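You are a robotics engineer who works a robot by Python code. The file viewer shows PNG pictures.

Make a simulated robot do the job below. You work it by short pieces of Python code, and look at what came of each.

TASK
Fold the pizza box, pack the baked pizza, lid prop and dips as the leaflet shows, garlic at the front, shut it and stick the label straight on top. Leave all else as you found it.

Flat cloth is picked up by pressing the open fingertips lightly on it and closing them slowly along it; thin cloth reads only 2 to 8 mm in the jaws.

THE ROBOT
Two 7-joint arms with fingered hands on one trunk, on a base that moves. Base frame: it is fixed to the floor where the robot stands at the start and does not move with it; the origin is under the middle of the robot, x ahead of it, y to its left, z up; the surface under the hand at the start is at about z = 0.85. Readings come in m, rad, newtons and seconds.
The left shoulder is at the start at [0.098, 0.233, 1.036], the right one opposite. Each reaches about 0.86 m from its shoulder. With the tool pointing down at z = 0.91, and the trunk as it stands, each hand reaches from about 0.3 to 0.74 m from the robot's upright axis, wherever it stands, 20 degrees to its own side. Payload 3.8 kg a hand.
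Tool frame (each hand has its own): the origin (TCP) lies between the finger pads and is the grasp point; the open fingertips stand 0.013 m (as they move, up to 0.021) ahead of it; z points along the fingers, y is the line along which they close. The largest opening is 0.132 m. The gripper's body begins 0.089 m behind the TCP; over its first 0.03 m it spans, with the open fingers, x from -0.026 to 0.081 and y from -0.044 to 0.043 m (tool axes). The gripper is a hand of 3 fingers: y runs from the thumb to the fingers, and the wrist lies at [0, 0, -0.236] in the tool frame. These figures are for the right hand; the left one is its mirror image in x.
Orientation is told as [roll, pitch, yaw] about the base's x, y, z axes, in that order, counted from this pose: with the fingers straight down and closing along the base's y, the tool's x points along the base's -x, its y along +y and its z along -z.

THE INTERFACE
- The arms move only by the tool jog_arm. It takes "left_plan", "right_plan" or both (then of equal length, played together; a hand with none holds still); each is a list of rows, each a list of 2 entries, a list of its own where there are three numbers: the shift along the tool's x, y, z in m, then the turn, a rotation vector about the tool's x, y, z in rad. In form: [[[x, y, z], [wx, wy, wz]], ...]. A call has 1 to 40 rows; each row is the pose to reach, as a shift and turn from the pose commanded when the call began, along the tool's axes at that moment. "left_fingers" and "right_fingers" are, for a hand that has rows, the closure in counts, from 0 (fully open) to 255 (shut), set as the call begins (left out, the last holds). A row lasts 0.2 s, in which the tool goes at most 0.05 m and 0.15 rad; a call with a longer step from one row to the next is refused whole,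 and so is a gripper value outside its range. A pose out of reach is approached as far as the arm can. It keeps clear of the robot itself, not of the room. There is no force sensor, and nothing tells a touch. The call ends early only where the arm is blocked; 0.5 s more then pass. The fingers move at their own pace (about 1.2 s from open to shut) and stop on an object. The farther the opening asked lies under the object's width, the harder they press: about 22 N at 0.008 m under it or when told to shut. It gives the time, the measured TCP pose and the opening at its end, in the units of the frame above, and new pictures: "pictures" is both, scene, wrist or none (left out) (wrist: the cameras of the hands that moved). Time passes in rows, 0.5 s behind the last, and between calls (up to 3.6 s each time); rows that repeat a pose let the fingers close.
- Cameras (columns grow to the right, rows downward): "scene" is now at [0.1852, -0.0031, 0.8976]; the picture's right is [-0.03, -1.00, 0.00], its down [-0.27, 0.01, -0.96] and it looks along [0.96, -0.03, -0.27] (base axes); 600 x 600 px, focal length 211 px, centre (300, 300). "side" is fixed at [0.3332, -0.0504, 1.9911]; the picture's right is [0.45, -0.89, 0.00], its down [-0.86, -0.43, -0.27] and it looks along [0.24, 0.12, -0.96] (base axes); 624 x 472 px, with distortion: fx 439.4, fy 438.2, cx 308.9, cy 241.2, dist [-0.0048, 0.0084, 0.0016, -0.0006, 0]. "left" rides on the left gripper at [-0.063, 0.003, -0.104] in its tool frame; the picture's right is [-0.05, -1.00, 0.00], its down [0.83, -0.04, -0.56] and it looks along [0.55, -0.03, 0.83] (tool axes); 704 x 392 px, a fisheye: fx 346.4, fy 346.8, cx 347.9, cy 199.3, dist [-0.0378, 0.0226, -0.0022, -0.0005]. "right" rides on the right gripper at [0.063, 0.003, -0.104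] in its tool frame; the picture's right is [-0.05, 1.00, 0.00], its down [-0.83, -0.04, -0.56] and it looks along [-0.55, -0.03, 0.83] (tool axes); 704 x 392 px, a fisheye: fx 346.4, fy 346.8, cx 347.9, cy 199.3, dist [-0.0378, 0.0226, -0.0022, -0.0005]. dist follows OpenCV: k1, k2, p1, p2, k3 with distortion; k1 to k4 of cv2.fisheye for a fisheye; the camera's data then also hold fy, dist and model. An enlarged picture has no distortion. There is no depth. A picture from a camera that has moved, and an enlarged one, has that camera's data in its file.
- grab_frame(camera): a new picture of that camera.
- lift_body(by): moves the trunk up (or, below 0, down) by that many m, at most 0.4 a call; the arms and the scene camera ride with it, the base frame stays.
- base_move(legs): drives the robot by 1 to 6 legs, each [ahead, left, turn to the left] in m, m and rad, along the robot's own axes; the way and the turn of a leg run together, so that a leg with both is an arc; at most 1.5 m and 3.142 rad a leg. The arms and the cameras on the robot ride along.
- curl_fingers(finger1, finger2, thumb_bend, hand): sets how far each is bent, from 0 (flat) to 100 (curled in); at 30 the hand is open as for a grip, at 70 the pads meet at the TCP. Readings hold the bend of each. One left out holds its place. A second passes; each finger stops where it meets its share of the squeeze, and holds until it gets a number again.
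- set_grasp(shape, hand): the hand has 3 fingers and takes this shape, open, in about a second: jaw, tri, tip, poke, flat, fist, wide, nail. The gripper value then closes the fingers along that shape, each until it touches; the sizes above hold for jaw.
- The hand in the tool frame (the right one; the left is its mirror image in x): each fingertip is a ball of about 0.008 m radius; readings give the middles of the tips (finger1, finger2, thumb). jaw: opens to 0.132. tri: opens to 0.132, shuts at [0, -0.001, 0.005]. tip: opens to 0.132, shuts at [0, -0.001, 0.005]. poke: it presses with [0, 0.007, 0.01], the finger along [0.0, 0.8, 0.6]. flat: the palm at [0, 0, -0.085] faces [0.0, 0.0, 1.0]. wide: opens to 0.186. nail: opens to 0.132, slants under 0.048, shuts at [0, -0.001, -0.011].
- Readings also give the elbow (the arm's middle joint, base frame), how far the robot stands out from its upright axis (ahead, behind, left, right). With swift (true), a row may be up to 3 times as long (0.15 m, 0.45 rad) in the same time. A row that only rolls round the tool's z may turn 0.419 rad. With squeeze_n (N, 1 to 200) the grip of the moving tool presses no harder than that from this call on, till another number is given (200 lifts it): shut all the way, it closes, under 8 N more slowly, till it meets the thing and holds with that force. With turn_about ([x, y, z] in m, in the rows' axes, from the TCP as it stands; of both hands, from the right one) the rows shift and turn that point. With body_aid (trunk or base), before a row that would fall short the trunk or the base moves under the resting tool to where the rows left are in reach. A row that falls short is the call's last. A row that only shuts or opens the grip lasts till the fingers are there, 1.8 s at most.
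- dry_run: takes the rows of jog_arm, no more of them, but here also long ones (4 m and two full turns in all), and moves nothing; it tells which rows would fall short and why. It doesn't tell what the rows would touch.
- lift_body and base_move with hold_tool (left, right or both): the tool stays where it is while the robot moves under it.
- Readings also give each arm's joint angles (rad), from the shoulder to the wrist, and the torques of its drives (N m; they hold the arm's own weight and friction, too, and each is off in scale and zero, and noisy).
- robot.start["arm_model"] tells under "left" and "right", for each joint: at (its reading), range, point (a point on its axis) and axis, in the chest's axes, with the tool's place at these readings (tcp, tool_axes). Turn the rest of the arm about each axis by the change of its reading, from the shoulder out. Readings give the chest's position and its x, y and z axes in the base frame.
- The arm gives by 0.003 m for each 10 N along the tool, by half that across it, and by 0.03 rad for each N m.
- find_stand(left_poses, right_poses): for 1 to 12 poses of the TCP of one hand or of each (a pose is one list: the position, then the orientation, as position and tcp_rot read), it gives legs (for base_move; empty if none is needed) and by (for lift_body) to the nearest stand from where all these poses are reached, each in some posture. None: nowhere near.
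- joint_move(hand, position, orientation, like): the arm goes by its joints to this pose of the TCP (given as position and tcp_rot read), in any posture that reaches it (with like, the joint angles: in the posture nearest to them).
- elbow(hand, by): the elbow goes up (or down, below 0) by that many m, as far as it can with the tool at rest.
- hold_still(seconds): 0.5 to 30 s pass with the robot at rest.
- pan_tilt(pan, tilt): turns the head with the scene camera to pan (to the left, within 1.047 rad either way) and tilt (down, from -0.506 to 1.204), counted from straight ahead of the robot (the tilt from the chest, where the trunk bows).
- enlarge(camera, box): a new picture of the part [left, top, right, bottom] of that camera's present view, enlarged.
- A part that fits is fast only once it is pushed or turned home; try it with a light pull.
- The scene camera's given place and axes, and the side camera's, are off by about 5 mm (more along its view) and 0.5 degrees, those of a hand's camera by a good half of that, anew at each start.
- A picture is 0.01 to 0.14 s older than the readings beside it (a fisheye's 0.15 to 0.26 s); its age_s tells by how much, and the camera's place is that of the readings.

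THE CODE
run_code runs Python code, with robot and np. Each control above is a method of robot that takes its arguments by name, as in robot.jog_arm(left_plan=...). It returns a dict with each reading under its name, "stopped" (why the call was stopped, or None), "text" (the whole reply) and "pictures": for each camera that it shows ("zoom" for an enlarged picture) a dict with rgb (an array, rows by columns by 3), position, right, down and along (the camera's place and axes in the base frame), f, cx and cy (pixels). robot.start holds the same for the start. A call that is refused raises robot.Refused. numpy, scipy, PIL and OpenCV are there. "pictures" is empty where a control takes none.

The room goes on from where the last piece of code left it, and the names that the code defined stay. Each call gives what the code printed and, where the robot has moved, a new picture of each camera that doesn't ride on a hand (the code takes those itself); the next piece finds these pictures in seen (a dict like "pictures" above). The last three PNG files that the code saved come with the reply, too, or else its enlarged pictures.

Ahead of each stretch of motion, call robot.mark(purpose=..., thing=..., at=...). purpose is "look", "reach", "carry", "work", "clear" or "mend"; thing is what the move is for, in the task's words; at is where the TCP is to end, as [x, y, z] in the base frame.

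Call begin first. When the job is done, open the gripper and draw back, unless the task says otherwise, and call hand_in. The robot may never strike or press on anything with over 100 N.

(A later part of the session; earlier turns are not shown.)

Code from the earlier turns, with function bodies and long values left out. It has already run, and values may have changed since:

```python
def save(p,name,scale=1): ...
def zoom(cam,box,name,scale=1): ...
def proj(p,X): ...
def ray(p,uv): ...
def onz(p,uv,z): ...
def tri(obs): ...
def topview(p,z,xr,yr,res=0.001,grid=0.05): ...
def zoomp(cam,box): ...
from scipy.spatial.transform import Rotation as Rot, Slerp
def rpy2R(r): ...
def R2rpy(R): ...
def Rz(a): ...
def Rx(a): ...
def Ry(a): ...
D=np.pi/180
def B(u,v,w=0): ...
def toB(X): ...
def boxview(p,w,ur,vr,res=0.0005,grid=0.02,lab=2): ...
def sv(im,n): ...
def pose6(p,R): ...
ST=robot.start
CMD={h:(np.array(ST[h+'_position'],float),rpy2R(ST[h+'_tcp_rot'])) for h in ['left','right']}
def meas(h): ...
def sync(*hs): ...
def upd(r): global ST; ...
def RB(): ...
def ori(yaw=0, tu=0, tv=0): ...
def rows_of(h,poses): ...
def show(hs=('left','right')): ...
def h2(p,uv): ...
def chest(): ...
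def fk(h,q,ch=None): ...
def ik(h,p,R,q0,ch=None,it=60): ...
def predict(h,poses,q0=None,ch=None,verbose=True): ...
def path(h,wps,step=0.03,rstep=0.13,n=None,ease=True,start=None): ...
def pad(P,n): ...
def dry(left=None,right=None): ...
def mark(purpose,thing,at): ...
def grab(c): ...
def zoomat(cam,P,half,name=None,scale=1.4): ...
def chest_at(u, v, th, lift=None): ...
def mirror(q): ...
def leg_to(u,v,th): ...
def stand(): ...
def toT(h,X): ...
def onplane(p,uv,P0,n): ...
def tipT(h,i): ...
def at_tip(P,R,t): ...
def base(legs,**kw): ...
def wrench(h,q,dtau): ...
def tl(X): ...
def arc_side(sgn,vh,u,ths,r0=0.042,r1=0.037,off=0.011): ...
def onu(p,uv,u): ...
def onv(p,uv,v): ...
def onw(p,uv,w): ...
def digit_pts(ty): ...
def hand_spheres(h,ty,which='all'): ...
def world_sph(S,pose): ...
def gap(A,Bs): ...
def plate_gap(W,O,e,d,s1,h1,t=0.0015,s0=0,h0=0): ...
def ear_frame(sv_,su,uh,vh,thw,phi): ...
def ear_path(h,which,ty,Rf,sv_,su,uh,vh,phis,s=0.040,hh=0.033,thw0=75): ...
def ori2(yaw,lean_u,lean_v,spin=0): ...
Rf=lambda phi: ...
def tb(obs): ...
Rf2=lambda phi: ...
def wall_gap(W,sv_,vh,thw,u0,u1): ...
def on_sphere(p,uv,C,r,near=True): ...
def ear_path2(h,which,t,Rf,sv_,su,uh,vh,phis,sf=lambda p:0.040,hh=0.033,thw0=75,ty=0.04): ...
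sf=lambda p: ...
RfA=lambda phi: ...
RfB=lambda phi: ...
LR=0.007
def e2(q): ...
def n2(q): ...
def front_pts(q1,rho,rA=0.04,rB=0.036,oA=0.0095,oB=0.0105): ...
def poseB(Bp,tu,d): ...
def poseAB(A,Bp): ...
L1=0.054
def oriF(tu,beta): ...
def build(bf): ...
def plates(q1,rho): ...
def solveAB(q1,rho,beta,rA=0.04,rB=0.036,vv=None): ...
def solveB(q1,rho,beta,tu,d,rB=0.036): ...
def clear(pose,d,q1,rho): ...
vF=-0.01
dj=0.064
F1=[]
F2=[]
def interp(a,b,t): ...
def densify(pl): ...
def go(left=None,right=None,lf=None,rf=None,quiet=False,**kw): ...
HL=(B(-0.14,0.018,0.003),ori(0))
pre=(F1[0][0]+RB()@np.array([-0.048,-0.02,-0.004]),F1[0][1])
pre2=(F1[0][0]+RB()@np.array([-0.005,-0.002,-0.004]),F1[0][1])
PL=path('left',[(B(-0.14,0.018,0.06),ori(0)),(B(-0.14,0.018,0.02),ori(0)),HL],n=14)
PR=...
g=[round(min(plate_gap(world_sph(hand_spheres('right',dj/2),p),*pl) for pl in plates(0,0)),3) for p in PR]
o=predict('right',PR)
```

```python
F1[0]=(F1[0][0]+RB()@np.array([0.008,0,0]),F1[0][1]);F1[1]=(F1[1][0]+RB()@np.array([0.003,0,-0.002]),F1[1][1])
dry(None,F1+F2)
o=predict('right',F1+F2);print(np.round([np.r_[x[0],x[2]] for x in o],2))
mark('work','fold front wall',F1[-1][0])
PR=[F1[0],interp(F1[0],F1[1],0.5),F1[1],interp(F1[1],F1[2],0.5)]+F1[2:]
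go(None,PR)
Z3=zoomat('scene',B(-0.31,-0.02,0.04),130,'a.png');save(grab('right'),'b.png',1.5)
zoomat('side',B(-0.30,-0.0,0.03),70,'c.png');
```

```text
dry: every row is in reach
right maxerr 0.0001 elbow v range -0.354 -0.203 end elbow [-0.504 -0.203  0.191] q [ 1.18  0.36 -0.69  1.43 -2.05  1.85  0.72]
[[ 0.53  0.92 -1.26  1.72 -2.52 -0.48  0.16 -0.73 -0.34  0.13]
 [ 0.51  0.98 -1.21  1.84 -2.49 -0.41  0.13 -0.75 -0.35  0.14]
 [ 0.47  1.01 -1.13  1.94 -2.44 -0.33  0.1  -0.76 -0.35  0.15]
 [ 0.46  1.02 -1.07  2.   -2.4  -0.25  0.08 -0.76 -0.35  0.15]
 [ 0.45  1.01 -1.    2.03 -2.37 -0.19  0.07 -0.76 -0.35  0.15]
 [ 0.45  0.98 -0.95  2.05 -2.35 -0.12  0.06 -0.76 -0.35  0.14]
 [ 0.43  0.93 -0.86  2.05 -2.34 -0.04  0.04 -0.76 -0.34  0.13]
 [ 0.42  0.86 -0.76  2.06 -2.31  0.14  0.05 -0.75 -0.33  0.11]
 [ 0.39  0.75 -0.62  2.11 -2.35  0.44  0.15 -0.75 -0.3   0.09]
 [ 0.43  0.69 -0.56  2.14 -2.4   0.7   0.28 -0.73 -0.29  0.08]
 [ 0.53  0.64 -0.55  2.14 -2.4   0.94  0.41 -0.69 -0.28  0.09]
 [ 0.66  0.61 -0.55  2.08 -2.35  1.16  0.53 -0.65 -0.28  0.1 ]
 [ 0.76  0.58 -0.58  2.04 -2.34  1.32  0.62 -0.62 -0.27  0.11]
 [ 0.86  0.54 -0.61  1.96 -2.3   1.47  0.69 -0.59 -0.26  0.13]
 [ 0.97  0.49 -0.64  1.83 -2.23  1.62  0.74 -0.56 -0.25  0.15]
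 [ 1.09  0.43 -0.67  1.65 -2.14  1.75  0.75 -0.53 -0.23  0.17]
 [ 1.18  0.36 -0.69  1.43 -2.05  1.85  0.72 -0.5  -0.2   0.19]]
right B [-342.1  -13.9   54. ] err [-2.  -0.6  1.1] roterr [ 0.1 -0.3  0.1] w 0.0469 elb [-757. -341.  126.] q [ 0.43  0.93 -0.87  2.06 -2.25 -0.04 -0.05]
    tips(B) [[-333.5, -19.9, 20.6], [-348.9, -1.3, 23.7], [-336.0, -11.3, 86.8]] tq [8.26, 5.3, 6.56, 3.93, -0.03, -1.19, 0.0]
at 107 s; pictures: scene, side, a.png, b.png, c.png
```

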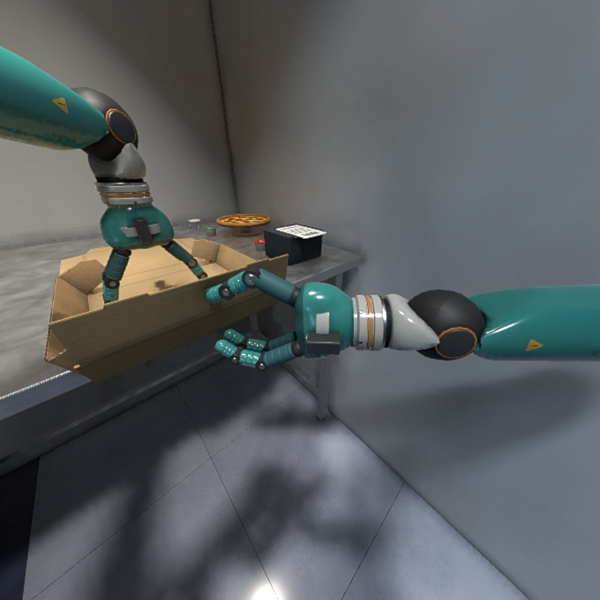

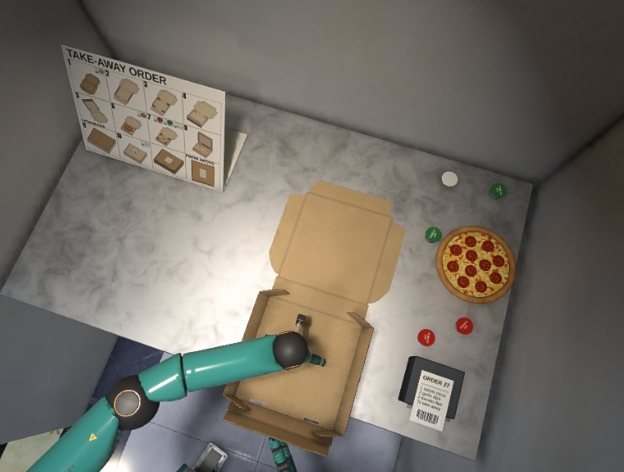

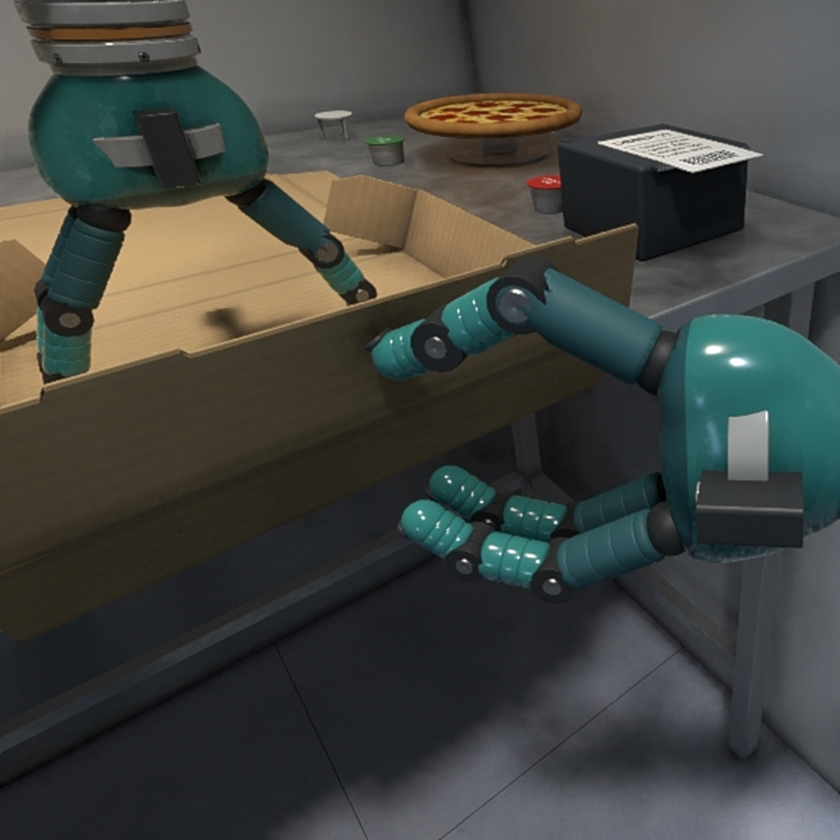

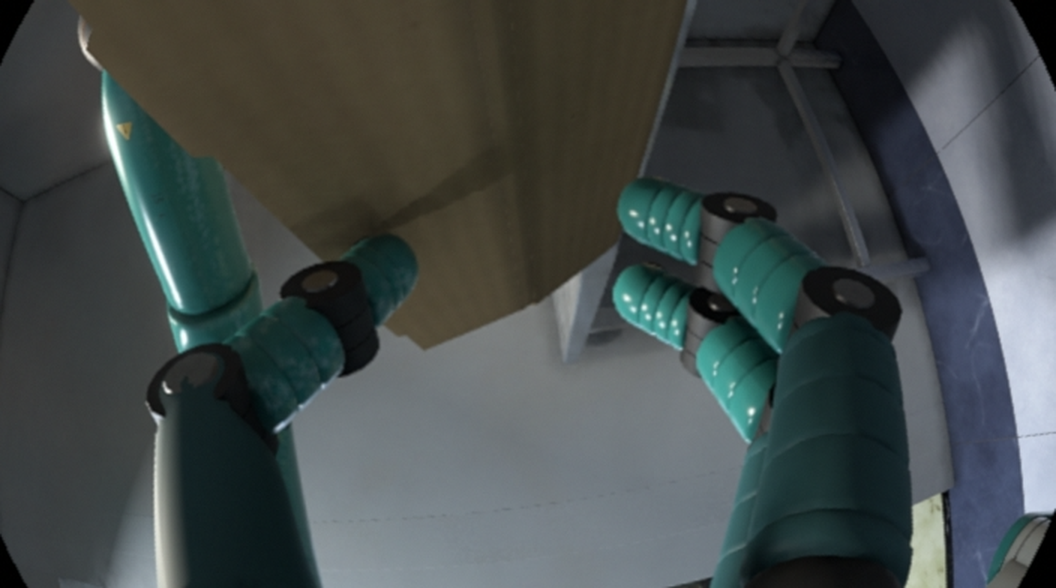

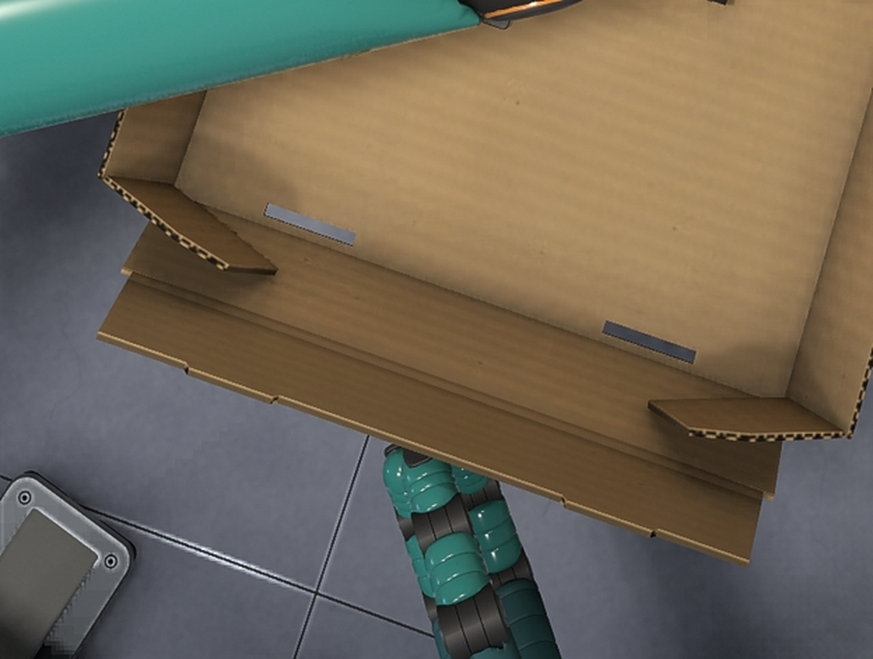

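```python
dry(None,F2)
mark('work','fold front wall',F2[4][0])
go(None,F2[:5]);show(['left'])
Z3=zoomat('scene',B(-0.29,0.0,0.05),130,'a.png');save(grab('right'),'b.png',1.5)
zoomat('side',B(-0.28,-0.0,0.03),70,'c.png');
```

```text
dry: every row is in reach
right B [-284.4  -11.    69.3] err [-3.8  1.2  3. ] roterr [ 0.1 -0.8 -0.1] w 0.0469 elb [-653. -275.   93.] q [ 0.64  0.58 -0.52  2.1  -2.37  1.18  0.51]
    tips(B) [[-299.9, -19.6, 39.1], [-306.4, 2.2, 47.8], [-258.7, -9.2, 90.6]] tq [9.09, 4.06, 4.14, 1.21, -0.56, 0.21, 0.15]
left B [-139.8   17.7   13.7] err [ 0.2 -0.3 10.7] roterr [ 0.2 -0.3 -0. ] w 0.1315 elb [-317.  251.  298.] q [ 1.59  0.35 -1.38  0.74 -1.58  1.41 -0.55]
    tips(B) [[-127.8, 90.6, 9.4], [-151.9, 91.7, 8.3], [-139.5, -57.6, 9.6]] tq [8.07, 2.11, -1.32, 3.19, -0.19, -0.28, -0.25]
at 109 s; pictures: scene, side, a.png, b.png, c.png
```

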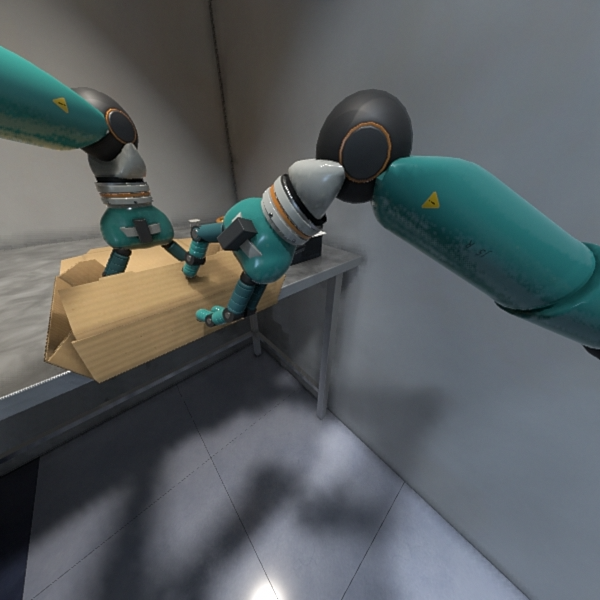

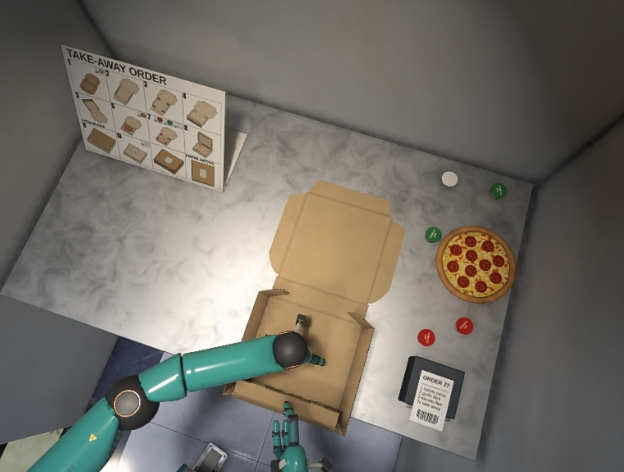

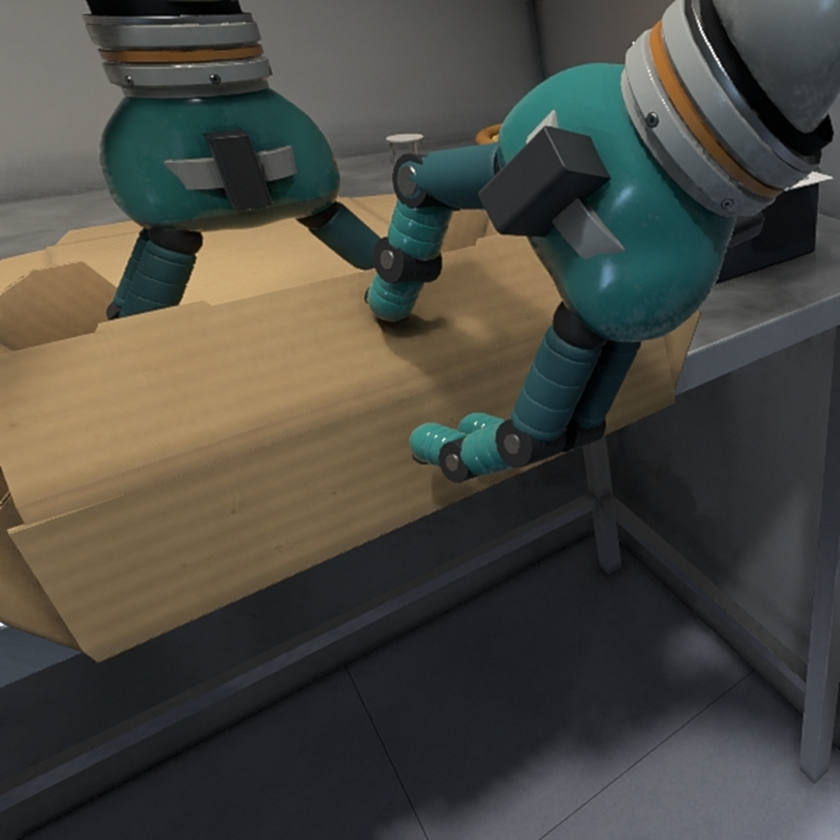

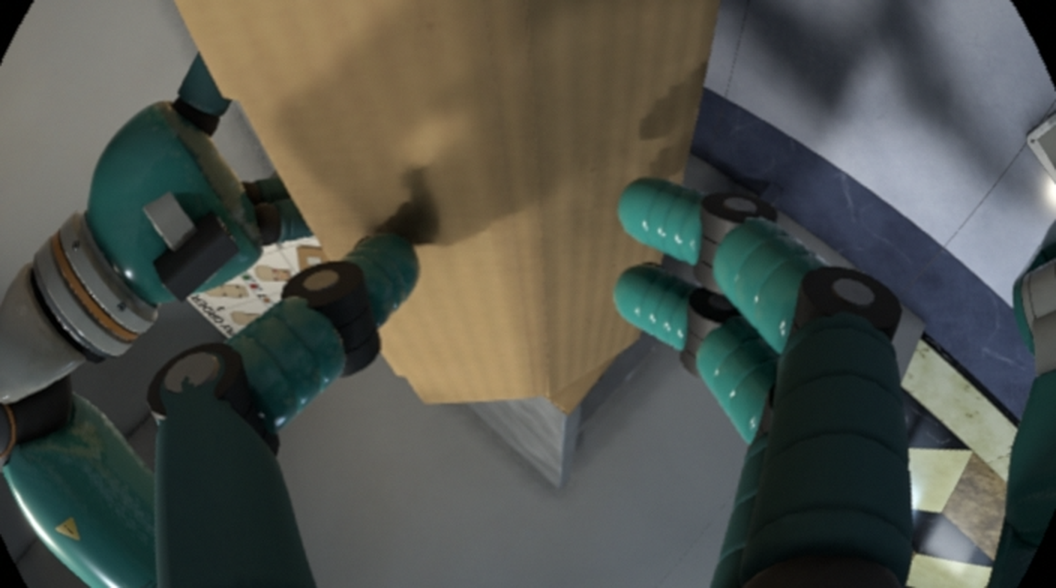

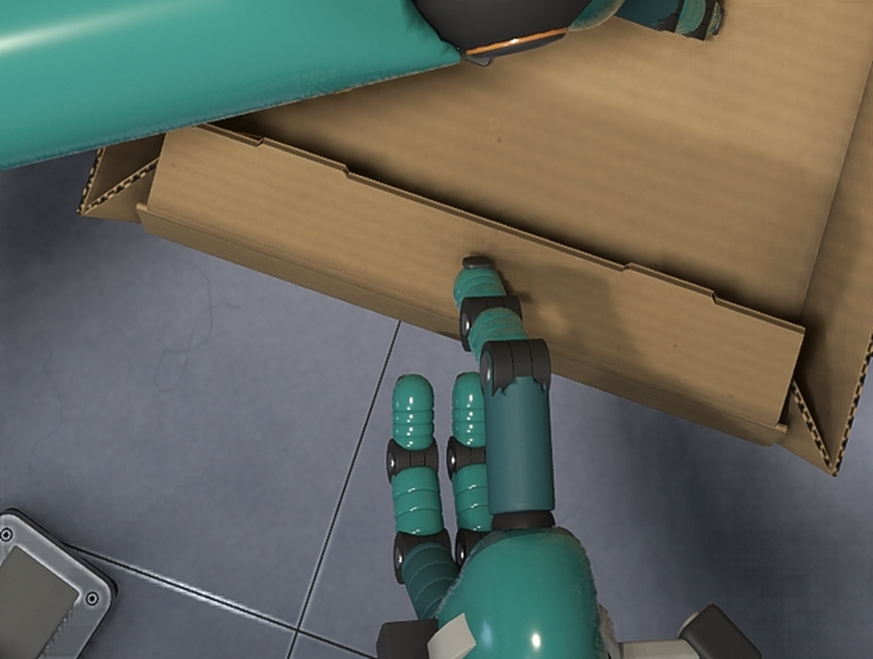

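```python
Zs=zoomat('side',B(-0.28,-0.0,0.03),70);Rr=grab('right')
print('scene: crease L',onw(Z3,np.array((100,661))/1.4,-0.001),'crease R',onw(Z3,np.array((675,402))/1.4,-0.001))
a=onw(Z3,np.array((100,661))/1.4,-0.001)
print('top L',onv(Z3,np.array((8,528))/1.4,a[1]))
print('top L tri',tb([(Z3,np.array((8,528))/1.4),(Zs,np.array((137,207))/1.4)]))
print('tab L inner end',tb([(Z3,np.array((205,301))/1.4),(Zs,np.array((346,166))/1.4)]))
print('tab R inner end',tb([(Z3,np.array((477,239))/1.4),(Zs,np.array((627,265))/1.4)]))
for nm,uv in [('outer top',(548,397)),('inner edge',(424,403))]: print(nm,onv(Rr,np.array(uv)/1.5,0.12))
print('wall tops',onw(Zs,np.array((833,472))/1.4,0.045),onw(Zs,np.array((82,213))/1.4,0.045))
print(wrench('right',ST['right_joint angles'],np.array(ST['right_joint torques'])-np.array([9,7,5.5,2.0,-0.3,-0.5,0.03])))
```

```text
scene: crease L [-0.28269477  0.12109224 -0.001     ] crease R [-0.2808131 -0.1330202 -0.001    ]
top L [-0.27531149  0.12109224  0.05647007]
top L tri (array([-0.272 ,  0.1215,  0.0547]), 0.0004)
tab L inner end (array([-0.2301,  0.0484,  0.0979]), 0.0001)
tab R inner end (array([-0.2298, -0.0596,  0.098 ]), 0.0006)
outer top [-0.27534807  0.12        0.05432251]
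inner edge [-0.23399789  0.12        0.0981962 ]
wall tops [-0.2775871  -0.15581599  0.045     ] [-0.2816594   0.14146602  0.045     ]
[-2.3 -1.3  4.3]
at 109 s; pictures: 270_zoom.png
```

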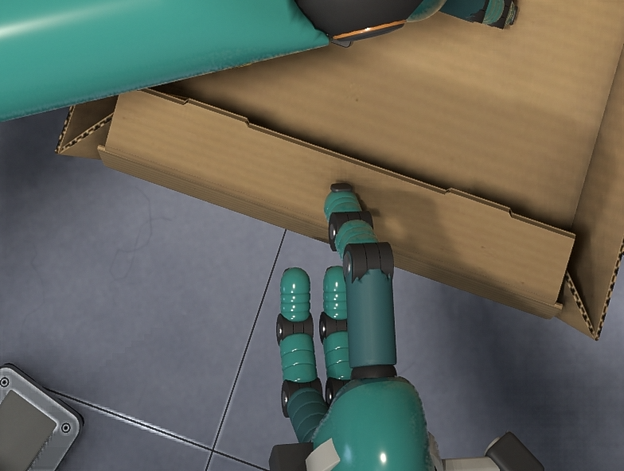

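```python
uc=-0.2855
G=[]
for q1,rho,be in [(88,58,26),(85,66,24),(84,74,22),(84,82,20),(84,90,18)]:
    A,Bp=front_pts(q1,rho,0.04,0.037,0,0.0115)
    tu=np.interp(rho,[58,90],[48,40])
    p=at_tip(B(Bp[0],vF,Bp[1]),oriF(tu,-be),[0,-dj/2,0.005]);G.append(p)
    print(Bp.round(4),clear(p,dj,q1,rho))
mark('work','roll front wall over the ears',G[-1][0])
go(None,G[2:3]+G[3:])
Z3=zoomat('scene',B(-0.29,0.0,0.05),130,'a.png');save(grab('right'),'b.png',1.5)
Zs=zoomat('side',B(-0.28,-0.0,0.03),70,'c.png');
```

```text
[-0.26    0.0909] [0.055, 0.071, 0.002, 0.061, 0.075]
[-0.2601  0.0885] [0.056, 0.075, 0.002, 0.062, 0.076]
[-0.2575  0.0847] [0.057, 0.077, 0.001, 0.061, 0.074]
[-0.254  0.08 ] [0.056, 0.078, -0.0, 0.058, 0.071]
[-0.2511  0.0749] [0.055, 0.078, -0.001, 0.055, 0.069]
right B [-279.8  -11.7   63.7] err [-1.1 -0.2  5.7] roterr [-0.  -0.6  0. ] w 0.0484 elb [-623. -262.   99.] q [ 0.72  0.53 -0.58  2.09 -2.49  1.37  0.64]
    tips(B) [[-298.7, -21.8, 36.0], [-302.4, 1.3, 42.7], [-251.3, -10.5, 83.6]] tq [8.04, 3.51, 3.12, 1.26, -0.4, 0.53, 0.2]
at 110 s; pictures: scene, side, a.png, b.png, c.png
```

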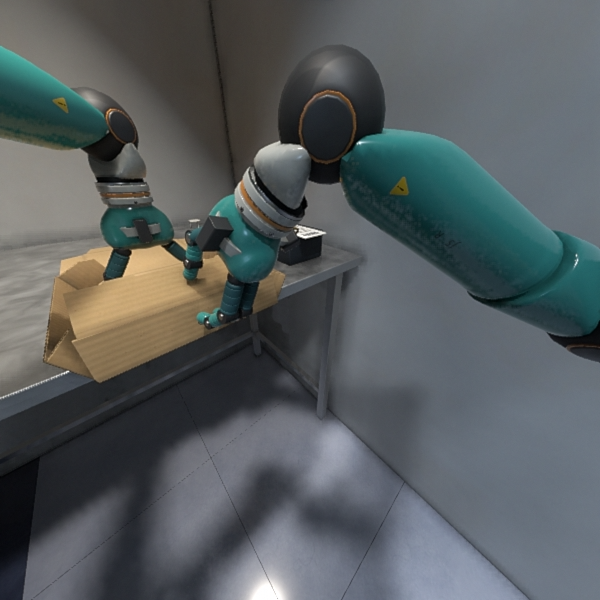

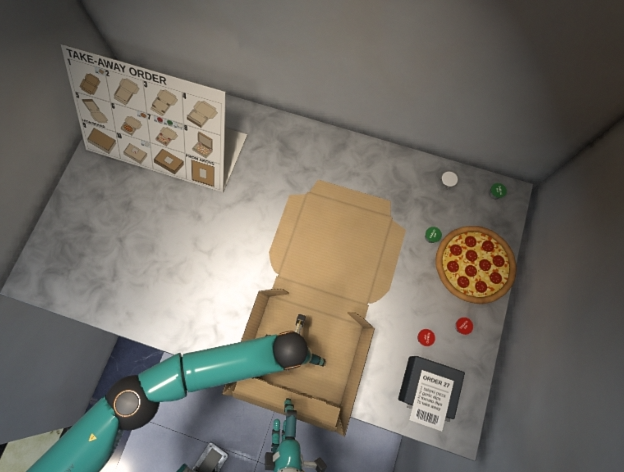

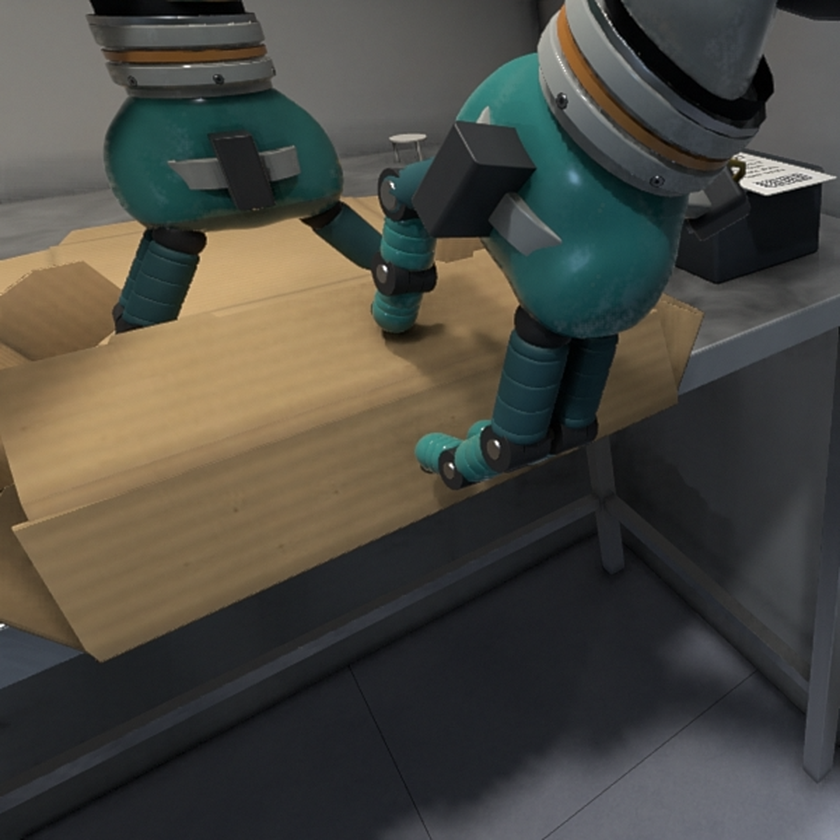

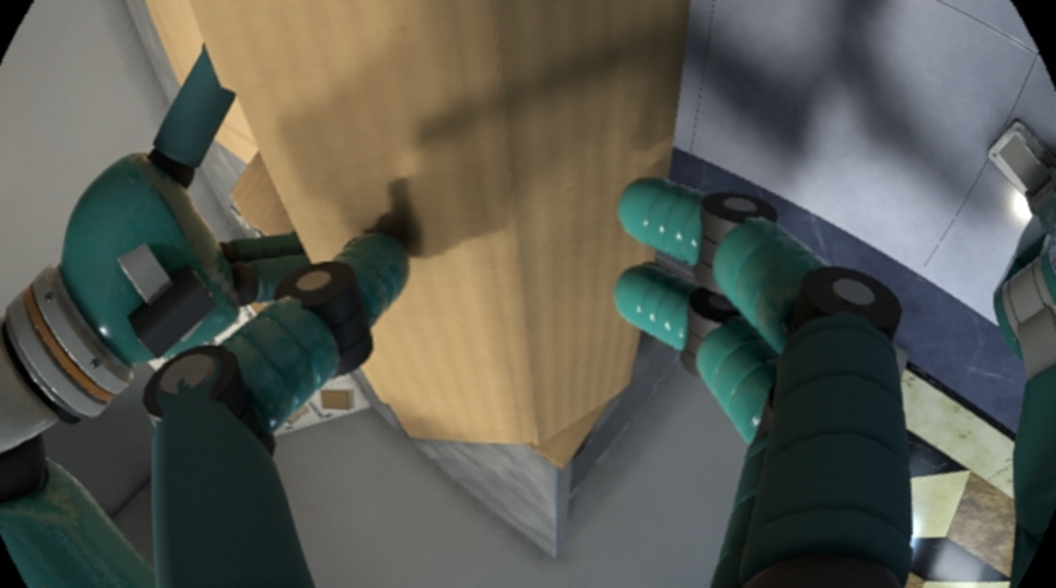

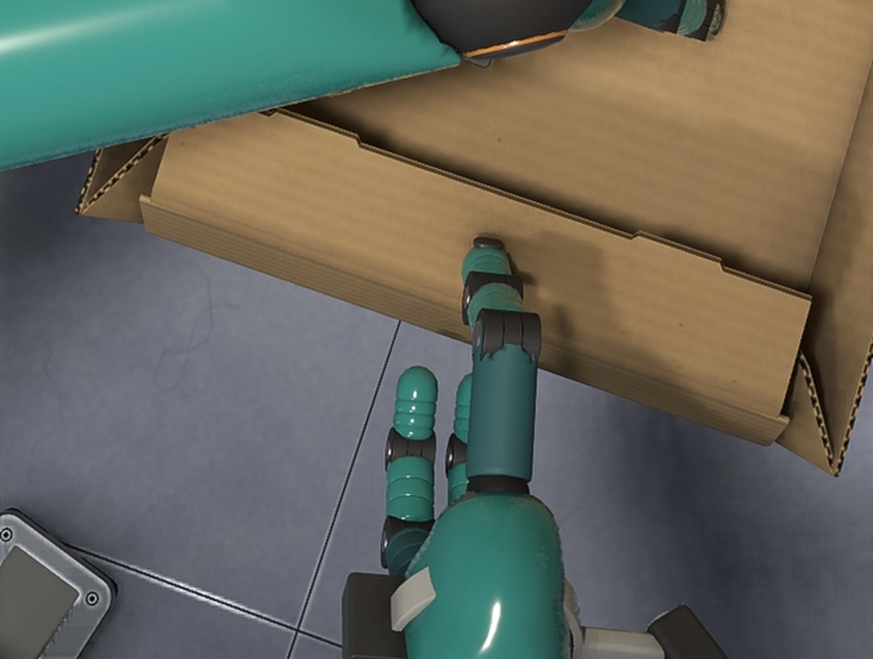

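```python
def pB(u,w,tu,be,d): return at_tip(B(u,vF,w),oriF(tu,-be),[0,-d/2,0.005])
PR=path('right',[pB(-0.277,0.094,56,28,dj),pB(-0.305,0.083,72,34,dj),pB(-0.324,0.058,80,36,dj)],step=0.02,rstep=0.14)
W2=PR[-1]
H=[];prev=None
for q1,rho,tu,be in [(74,24,76,33),(85,31,68,29),(88,42,60,26),(87,54,54,23),(87,66,48,20),(87,78,42,17)]:
    oB=0.03
    while True:
        Bp=front_pts(q1,rho,0.04,0.044,0,oB)[1];p=pB(Bp[0],Bp[1],tu,be,0.148)
        if plate_gap(world_sph(hand_spheres('right',0.074,'thumb'),p),*plates(q1,rho)[1])<=0: break
        oB-=0.0005
    H.append(p);print(q1,rho,round(oB,4),Bp.round(3),clear(p,0.148,q1,rho))
dry(None,PR+H);predict('right',PR+H)
mark('mend','front wall',W2[0])
go(None,PR)
go(None,[W2],rf=0)
Z3=zoomat('scene',B(-0.29,0.0,0.05),130,'a.png');save(grab('right'),'b.png',1.5)
Zs=zoomat('side',B(-0.28,-0.0,0.03),70,'c.png');
```

```text
74 24 0.011 [-0.306  0.104] [0.061, 0.08, 0.054, 0.085, 0.112]
85 31 0.0105 [-0.279  0.105] [0.059, 0.072, 0.046, 0.079, 0.087]
88 42 0.0105 [-0.265  0.102] [0.06, 0.072, 0.047, 0.084, 0.076]
87 54 0.0105 [-0.258  0.097] [0.061, 0.076, 0.052, 0.091, 0.071]
87 66 0.01 [-0.25   0.089] [0.061, 0.079, 0.055, 0.096, 0.067]
87 78 0.01 [-0.244  0.081] [0.062, 0.082, 0.06, 0.102, 0.067]
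dry: every row is in reach
right maxerr 0.0001 elbow v range -0.31 -0.22 end elbow [-0.671 -0.22   0.052] q [ 0.53  0.4  -0.5   2.15 -2.64  1.41  0.49]
right B [-335.2  -14.3   28.4] err [-1.6 -1.4  1.2] roterr [ 0.2 -0.2 -0.1] w 0.0478 elb [-775. -310.   93.] q [ 0.32  0.81 -0.76  2.03 -2.36  0.1  -0.  ]
    tips(B) [[-329.5, -21.1, -5.5], [-343.2, -1.4, -1.4], [-326.3, -12.4, 60.2]] tq [6.73, 5.34, 4.94, 4.44, 0.05, -0.89, 0.02]
right B [-335.1  -12.8   32.8] err [-1.5  0.1  5.6] roterr [ 0.4 -0.9 -0.2] w 0.1311 elb [-773. -311.   96.] q [ 0.32  0.81 -0.76  2.04 -2.36  0.09 -0.  ]
    tips(B) [[-335.4, -19.4, -41.8], [-350.3, 0.7, -39.7], [-321.4, -12.6, 112.3]] tq [3.84, 6.17, 2.38, 1.79, 0.04, 0.88, 0.04]
at 114 s; pictures: scene, side, a.png, b.png, c.png
```

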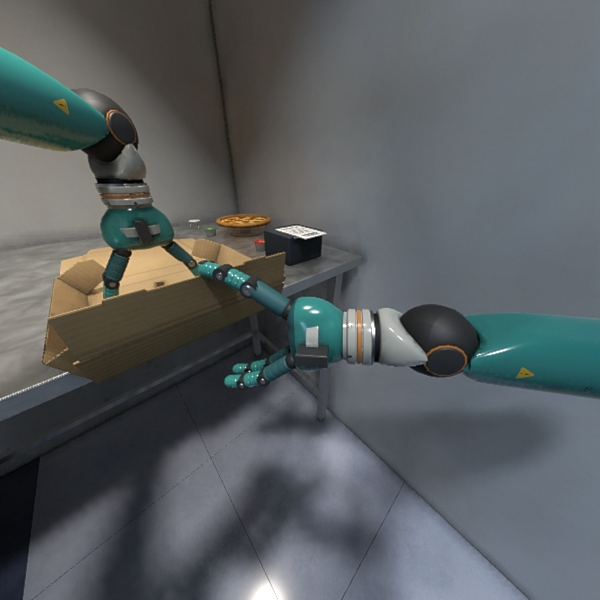

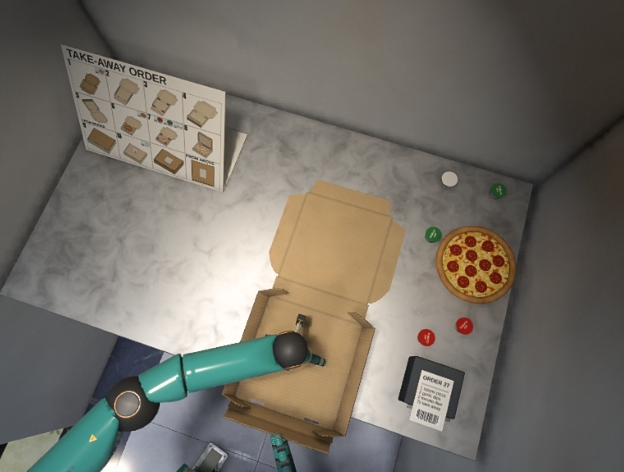

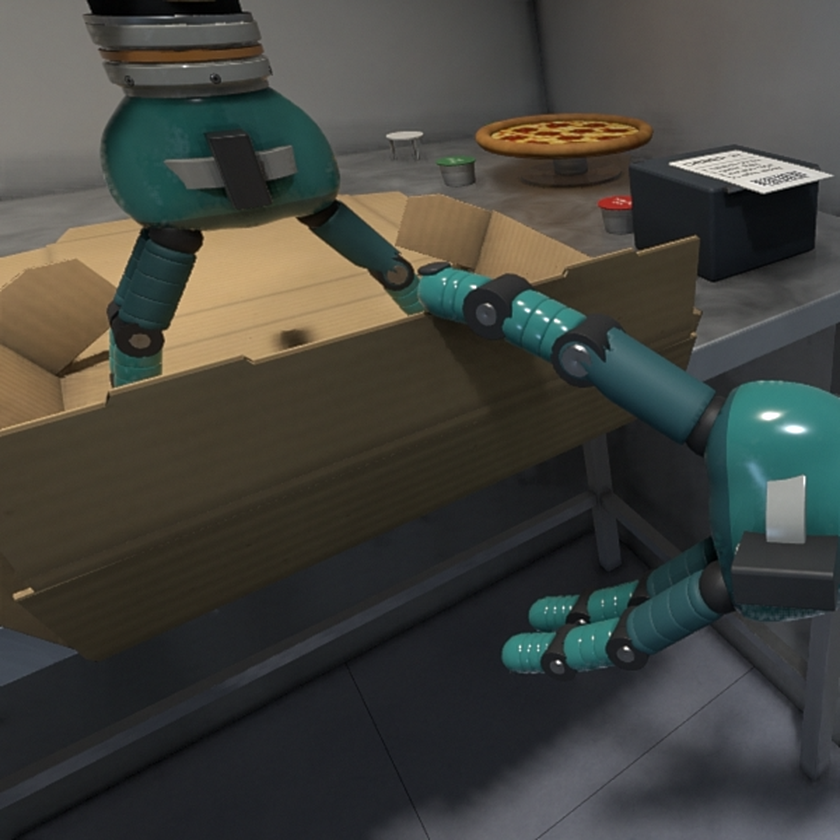

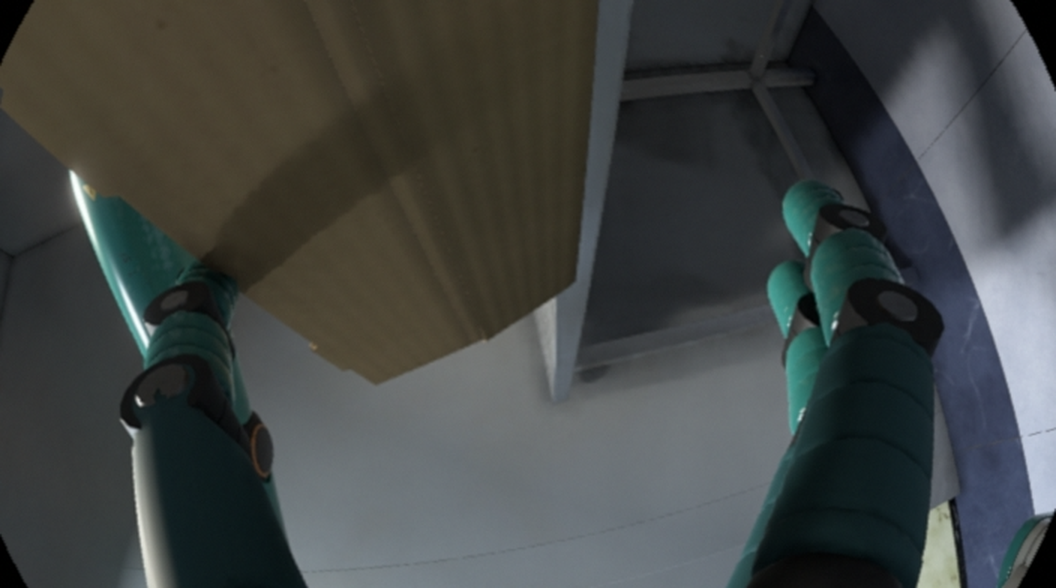

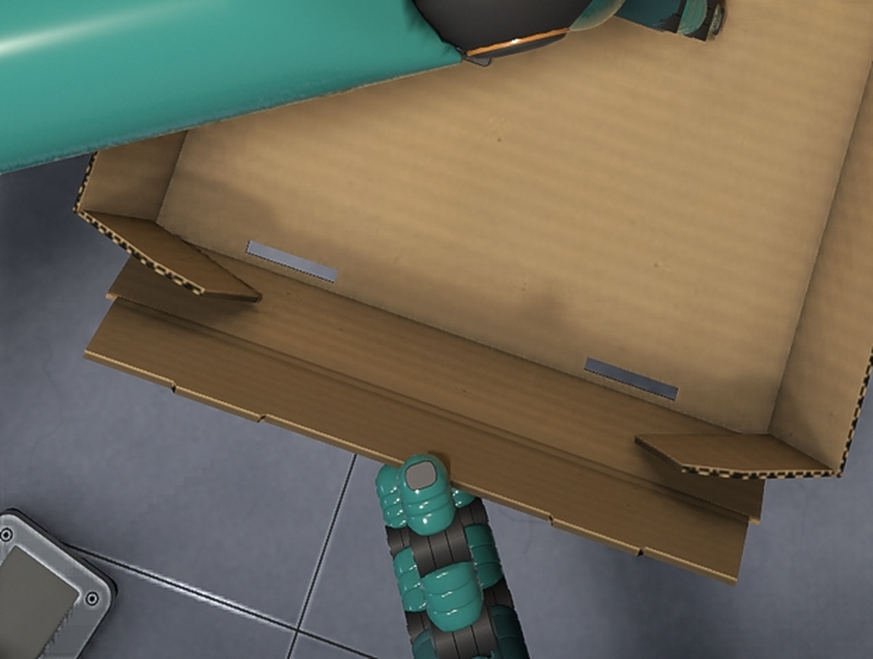

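```python
def edge(q1,rho):
    return np.array([uc,0.0005])+L1*e2(q1)+LR*e2(q1+rho/2)+0.051*e2(q1+rho)
print(edge(57,23))
H=[]
for q1,rho,tu,be,a in [(63,26,79,35,20),(70,29,78,34,18),(76,33,76,33,16),(81,38,74,32,14),(85,45,72,30,12),(86,53,70,28,10),(86,60,68,26,8)]:
    E=edge(q1,rho);Bp=E+0.0095*np.array([-np.sin(a*D),np.cos(a*D)])+np.array([0.0,-0.012])
    p=pB(Bp[0],Bp[1],tu,be,0.148);H.append(p);print(E.round(3),Bp.round(3),clear((p[0]+[0,0,0.006],p[1]),0.148,q1,rho))
dry(None,H);predict('right',H)
mark('work','roll front wall over the ears',H[-1][0])
go(None,H)
Z3=zoomat('scene',B(-0.29,0.0,0.05),130,'a.png');save(grab('right'),'b.png',1.5)
Zs=zoomat('side',B(-0.28,-0.0,0.03),70,'c.png');
```

```text
[-0.32633207  0.10252633]
[-0.313  0.106] [-0.316  0.103] [0.054, 0.082, 0.054, 0.087, 0.121]
[-0.297  0.109] [-0.3    0.106] [0.047, 0.07, 0.042, 0.073, 0.105]
[-0.282  0.108] [-0.284  0.105] [0.041, 0.06, 0.035, 0.063, 0.09]
[-0.268  0.105] [-0.27   0.103] [0.036, 0.051, 0.031, 0.055, 0.078]
[-0.255  0.1  ] [-0.257  0.097] [0.033, 0.045, 0.03, 0.048, 0.068]
[-0.248  0.094] [-0.25   0.092] [0.032, 0.044, 0.031, 0.046, 0.064]
[-0.244  0.089] [-0.245  0.087] [0.032, 0.046, 0.034, 0.048, 0.062]
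dry: every row is in reach
right maxerr 0.0000 elbow v range -0.302 -0.236 end elbow [-0.742 -0.236  0.041] q [ 0.34  0.49 -0.54  2.   -2.59  0.62  0.16]
right B [-277.1  -12.8   25. ] err [ 0.1 -0.6  5.3] roterr [ 0.4 -1.  -0.1] w 0.1309 elb [-739. -234.   39.] q [ 0.33  0.49 -0.53  2.01 -2.59  0.61  0.14]
    tips(B) [[-294.1, -21.3, -47.5], [-304.9, 1.0, -43.6], [-246.1, -10.5, 89.6]] tq [3.52, 2.72, 1.12, 2.32, 0.07, 0.93, 0.02]
at 115 s; pictures: scene, side, a.png, b.png, c.png
```

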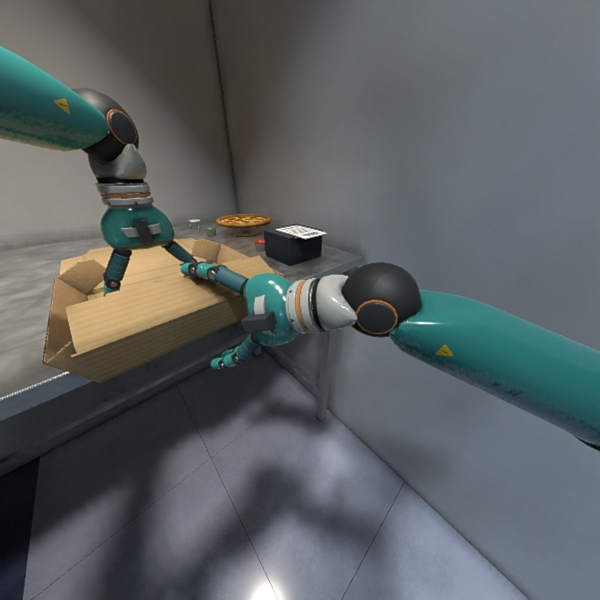

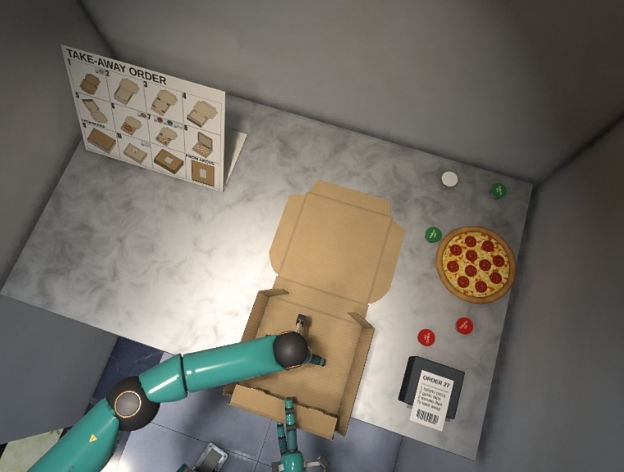

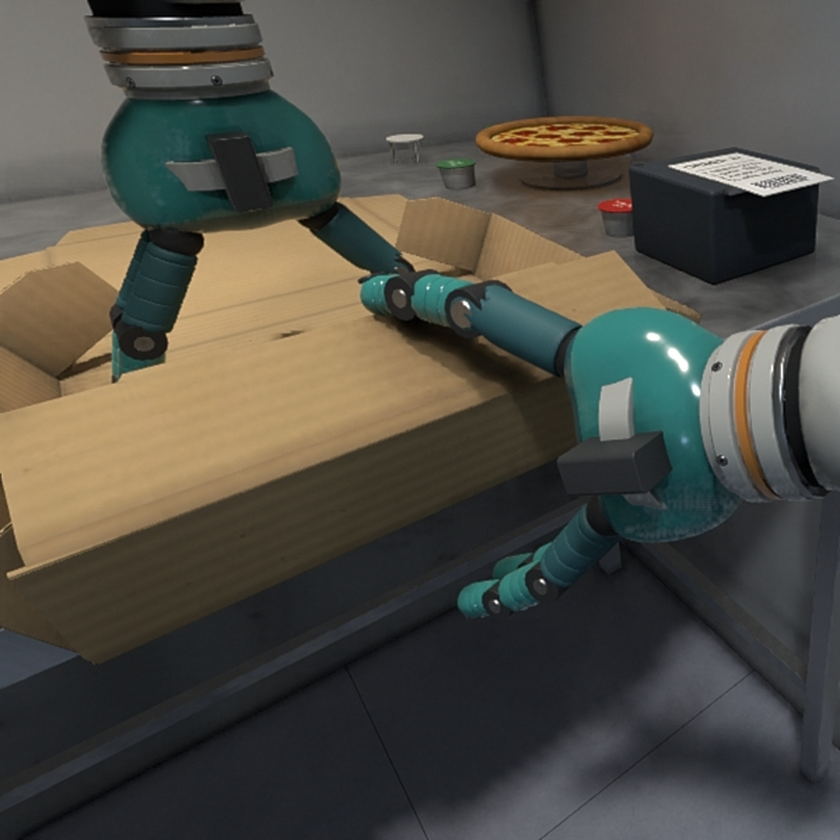

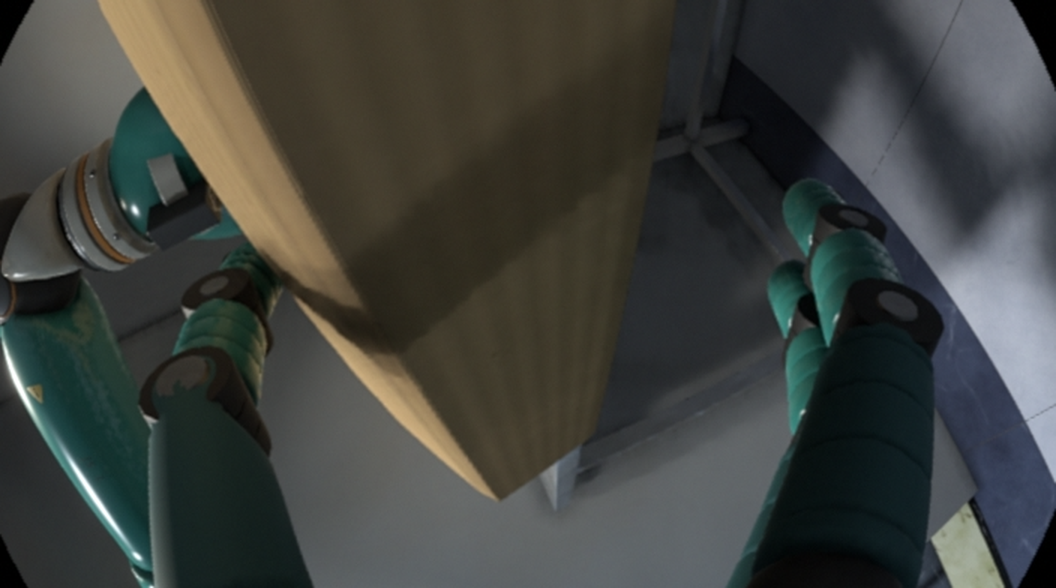

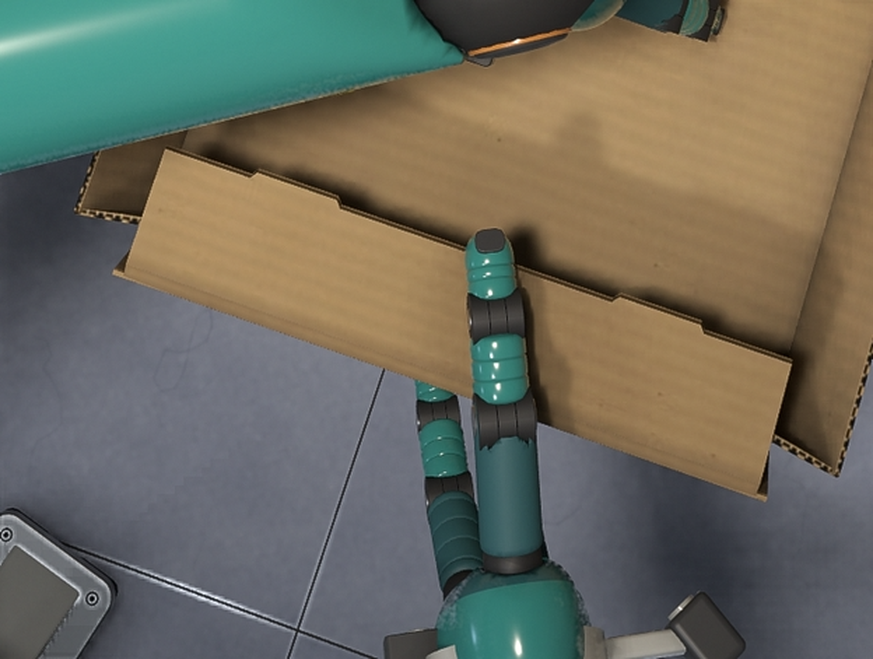

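```python
def front_state(top_s,top_z,tab_s,tab_z):
    a=tb([(Z3,np.array(top_s)/1.4),(Zs,np.array(top_z)/1.4)]);b=tb([(Z3,np.array(tab_s)/1.4),(Zs,np.array(tab_z)/1.4)]);print(a,b)
front_state((8,574),(114,271),(234,337),(338,197))
print(tb([(Z3,np.array((613,252))/1.4),(Zs,np.array((792,362))/1.4)]))
print(onw(Z3,np.array((96,663))/1.4,-0.001))
print(ST['right_fingertips'],wrench('right',ST['right_joint angles'],np.array(ST['right_joint torques'])-np.array([7.5,5.5,4.6,3.6,0.0,-0.8,0.02])))
```

```text
(array([-0.2961,  0.1216,  0.0537]), 0.0004) (array([-0.242 ,  0.0465,  0.0864]), 0.0017)
(array([-0.243 , -0.1263,  0.0798]), 0.0005)
[-0.28194664  0.12217806 -0.001     ]
[[0.0125, 0.0737, 0.0051], [-0.0126, 0.0741, 0.0046], [0.0, -0.0714, 0.0064]] [ 0.5 -3.9  7.2]
at 115 s; pictures: none, as the robot has not moved
```

```python
uc=-0.285
H=[]
for q1,rho,tu,be,r in [(80,86,62,24,0.050),(84,90,55,21,0.049),(87,96,48,18,0.048),(88,103,41,16,0.047),(88,109,34,14,0.046),(88,115,27,12,0.045)]:
    Bp=front_pts(q1,rho,0.04,r,0,0.0105-0.004)[1]
    p=pB(Bp[0],Bp[1],tu,be,0.148);H.append(p);print(Bp.round(3),clear((p[0]+[0,0,0.004],p[1]),0.148,q1,rho))
dry(None,H);predict('right',H)
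mark('work','roll front wall over the ears',H[-1][0])
go(None,H)
Z3=zoomat('scene',B(-0.29,0.0,0.05),130,'a.png');save(grab('right'),'b.png',1.5)
Zs=zoomat('side',B(-0.28,-0.0,0.03),70,'c.png');
```

```text
[-0.244  0.078] [0.032, 0.052, 0.044, 0.062, 0.066]
[-0.238  0.071] [0.038, 0.058, 0.048, 0.072, 0.066]
[-0.235  0.063] [0.043, 0.064, 0.054, 0.082, 0.069]
[-0.234  0.056] [0.047, 0.069, 0.061, 0.094, 0.073]
[-0.235  0.051] [0.052, 0.075, 0.068, 0.107, 0.076]
[-0.237  0.047] [0.057, 0.082, 0.072, 0.118, 0.078]
dry: every row is in reach
right maxerr 0.0000 elbow v range -0.225 -0.197 end elbow [-0.624 -0.197  0.066] q [ 0.66  0.31 -0.49  2.01 -2.6   1.7   0.55]
right B [-301.6  -10.6   27.6] err [ 3.7  0.4 10. ] roterr [ 0.4 -2.5  0.1] w 0.1313 elb [-620. -210.   70.] q [ 0.68  0.35 -0.52  2.04 -2.58  1.66  0.59]
    tips(B) [[-361.9, -21.6, -15.4], [-365.2, 2.8, -10.5], [-228.7, -10.4, 69.0]] tq [0.83, 3.14, -1.8, -0.92, 1.94, 3.65, 0.24]
at 117 s; pictures: scene, side, a.png, b.png, c.png
```

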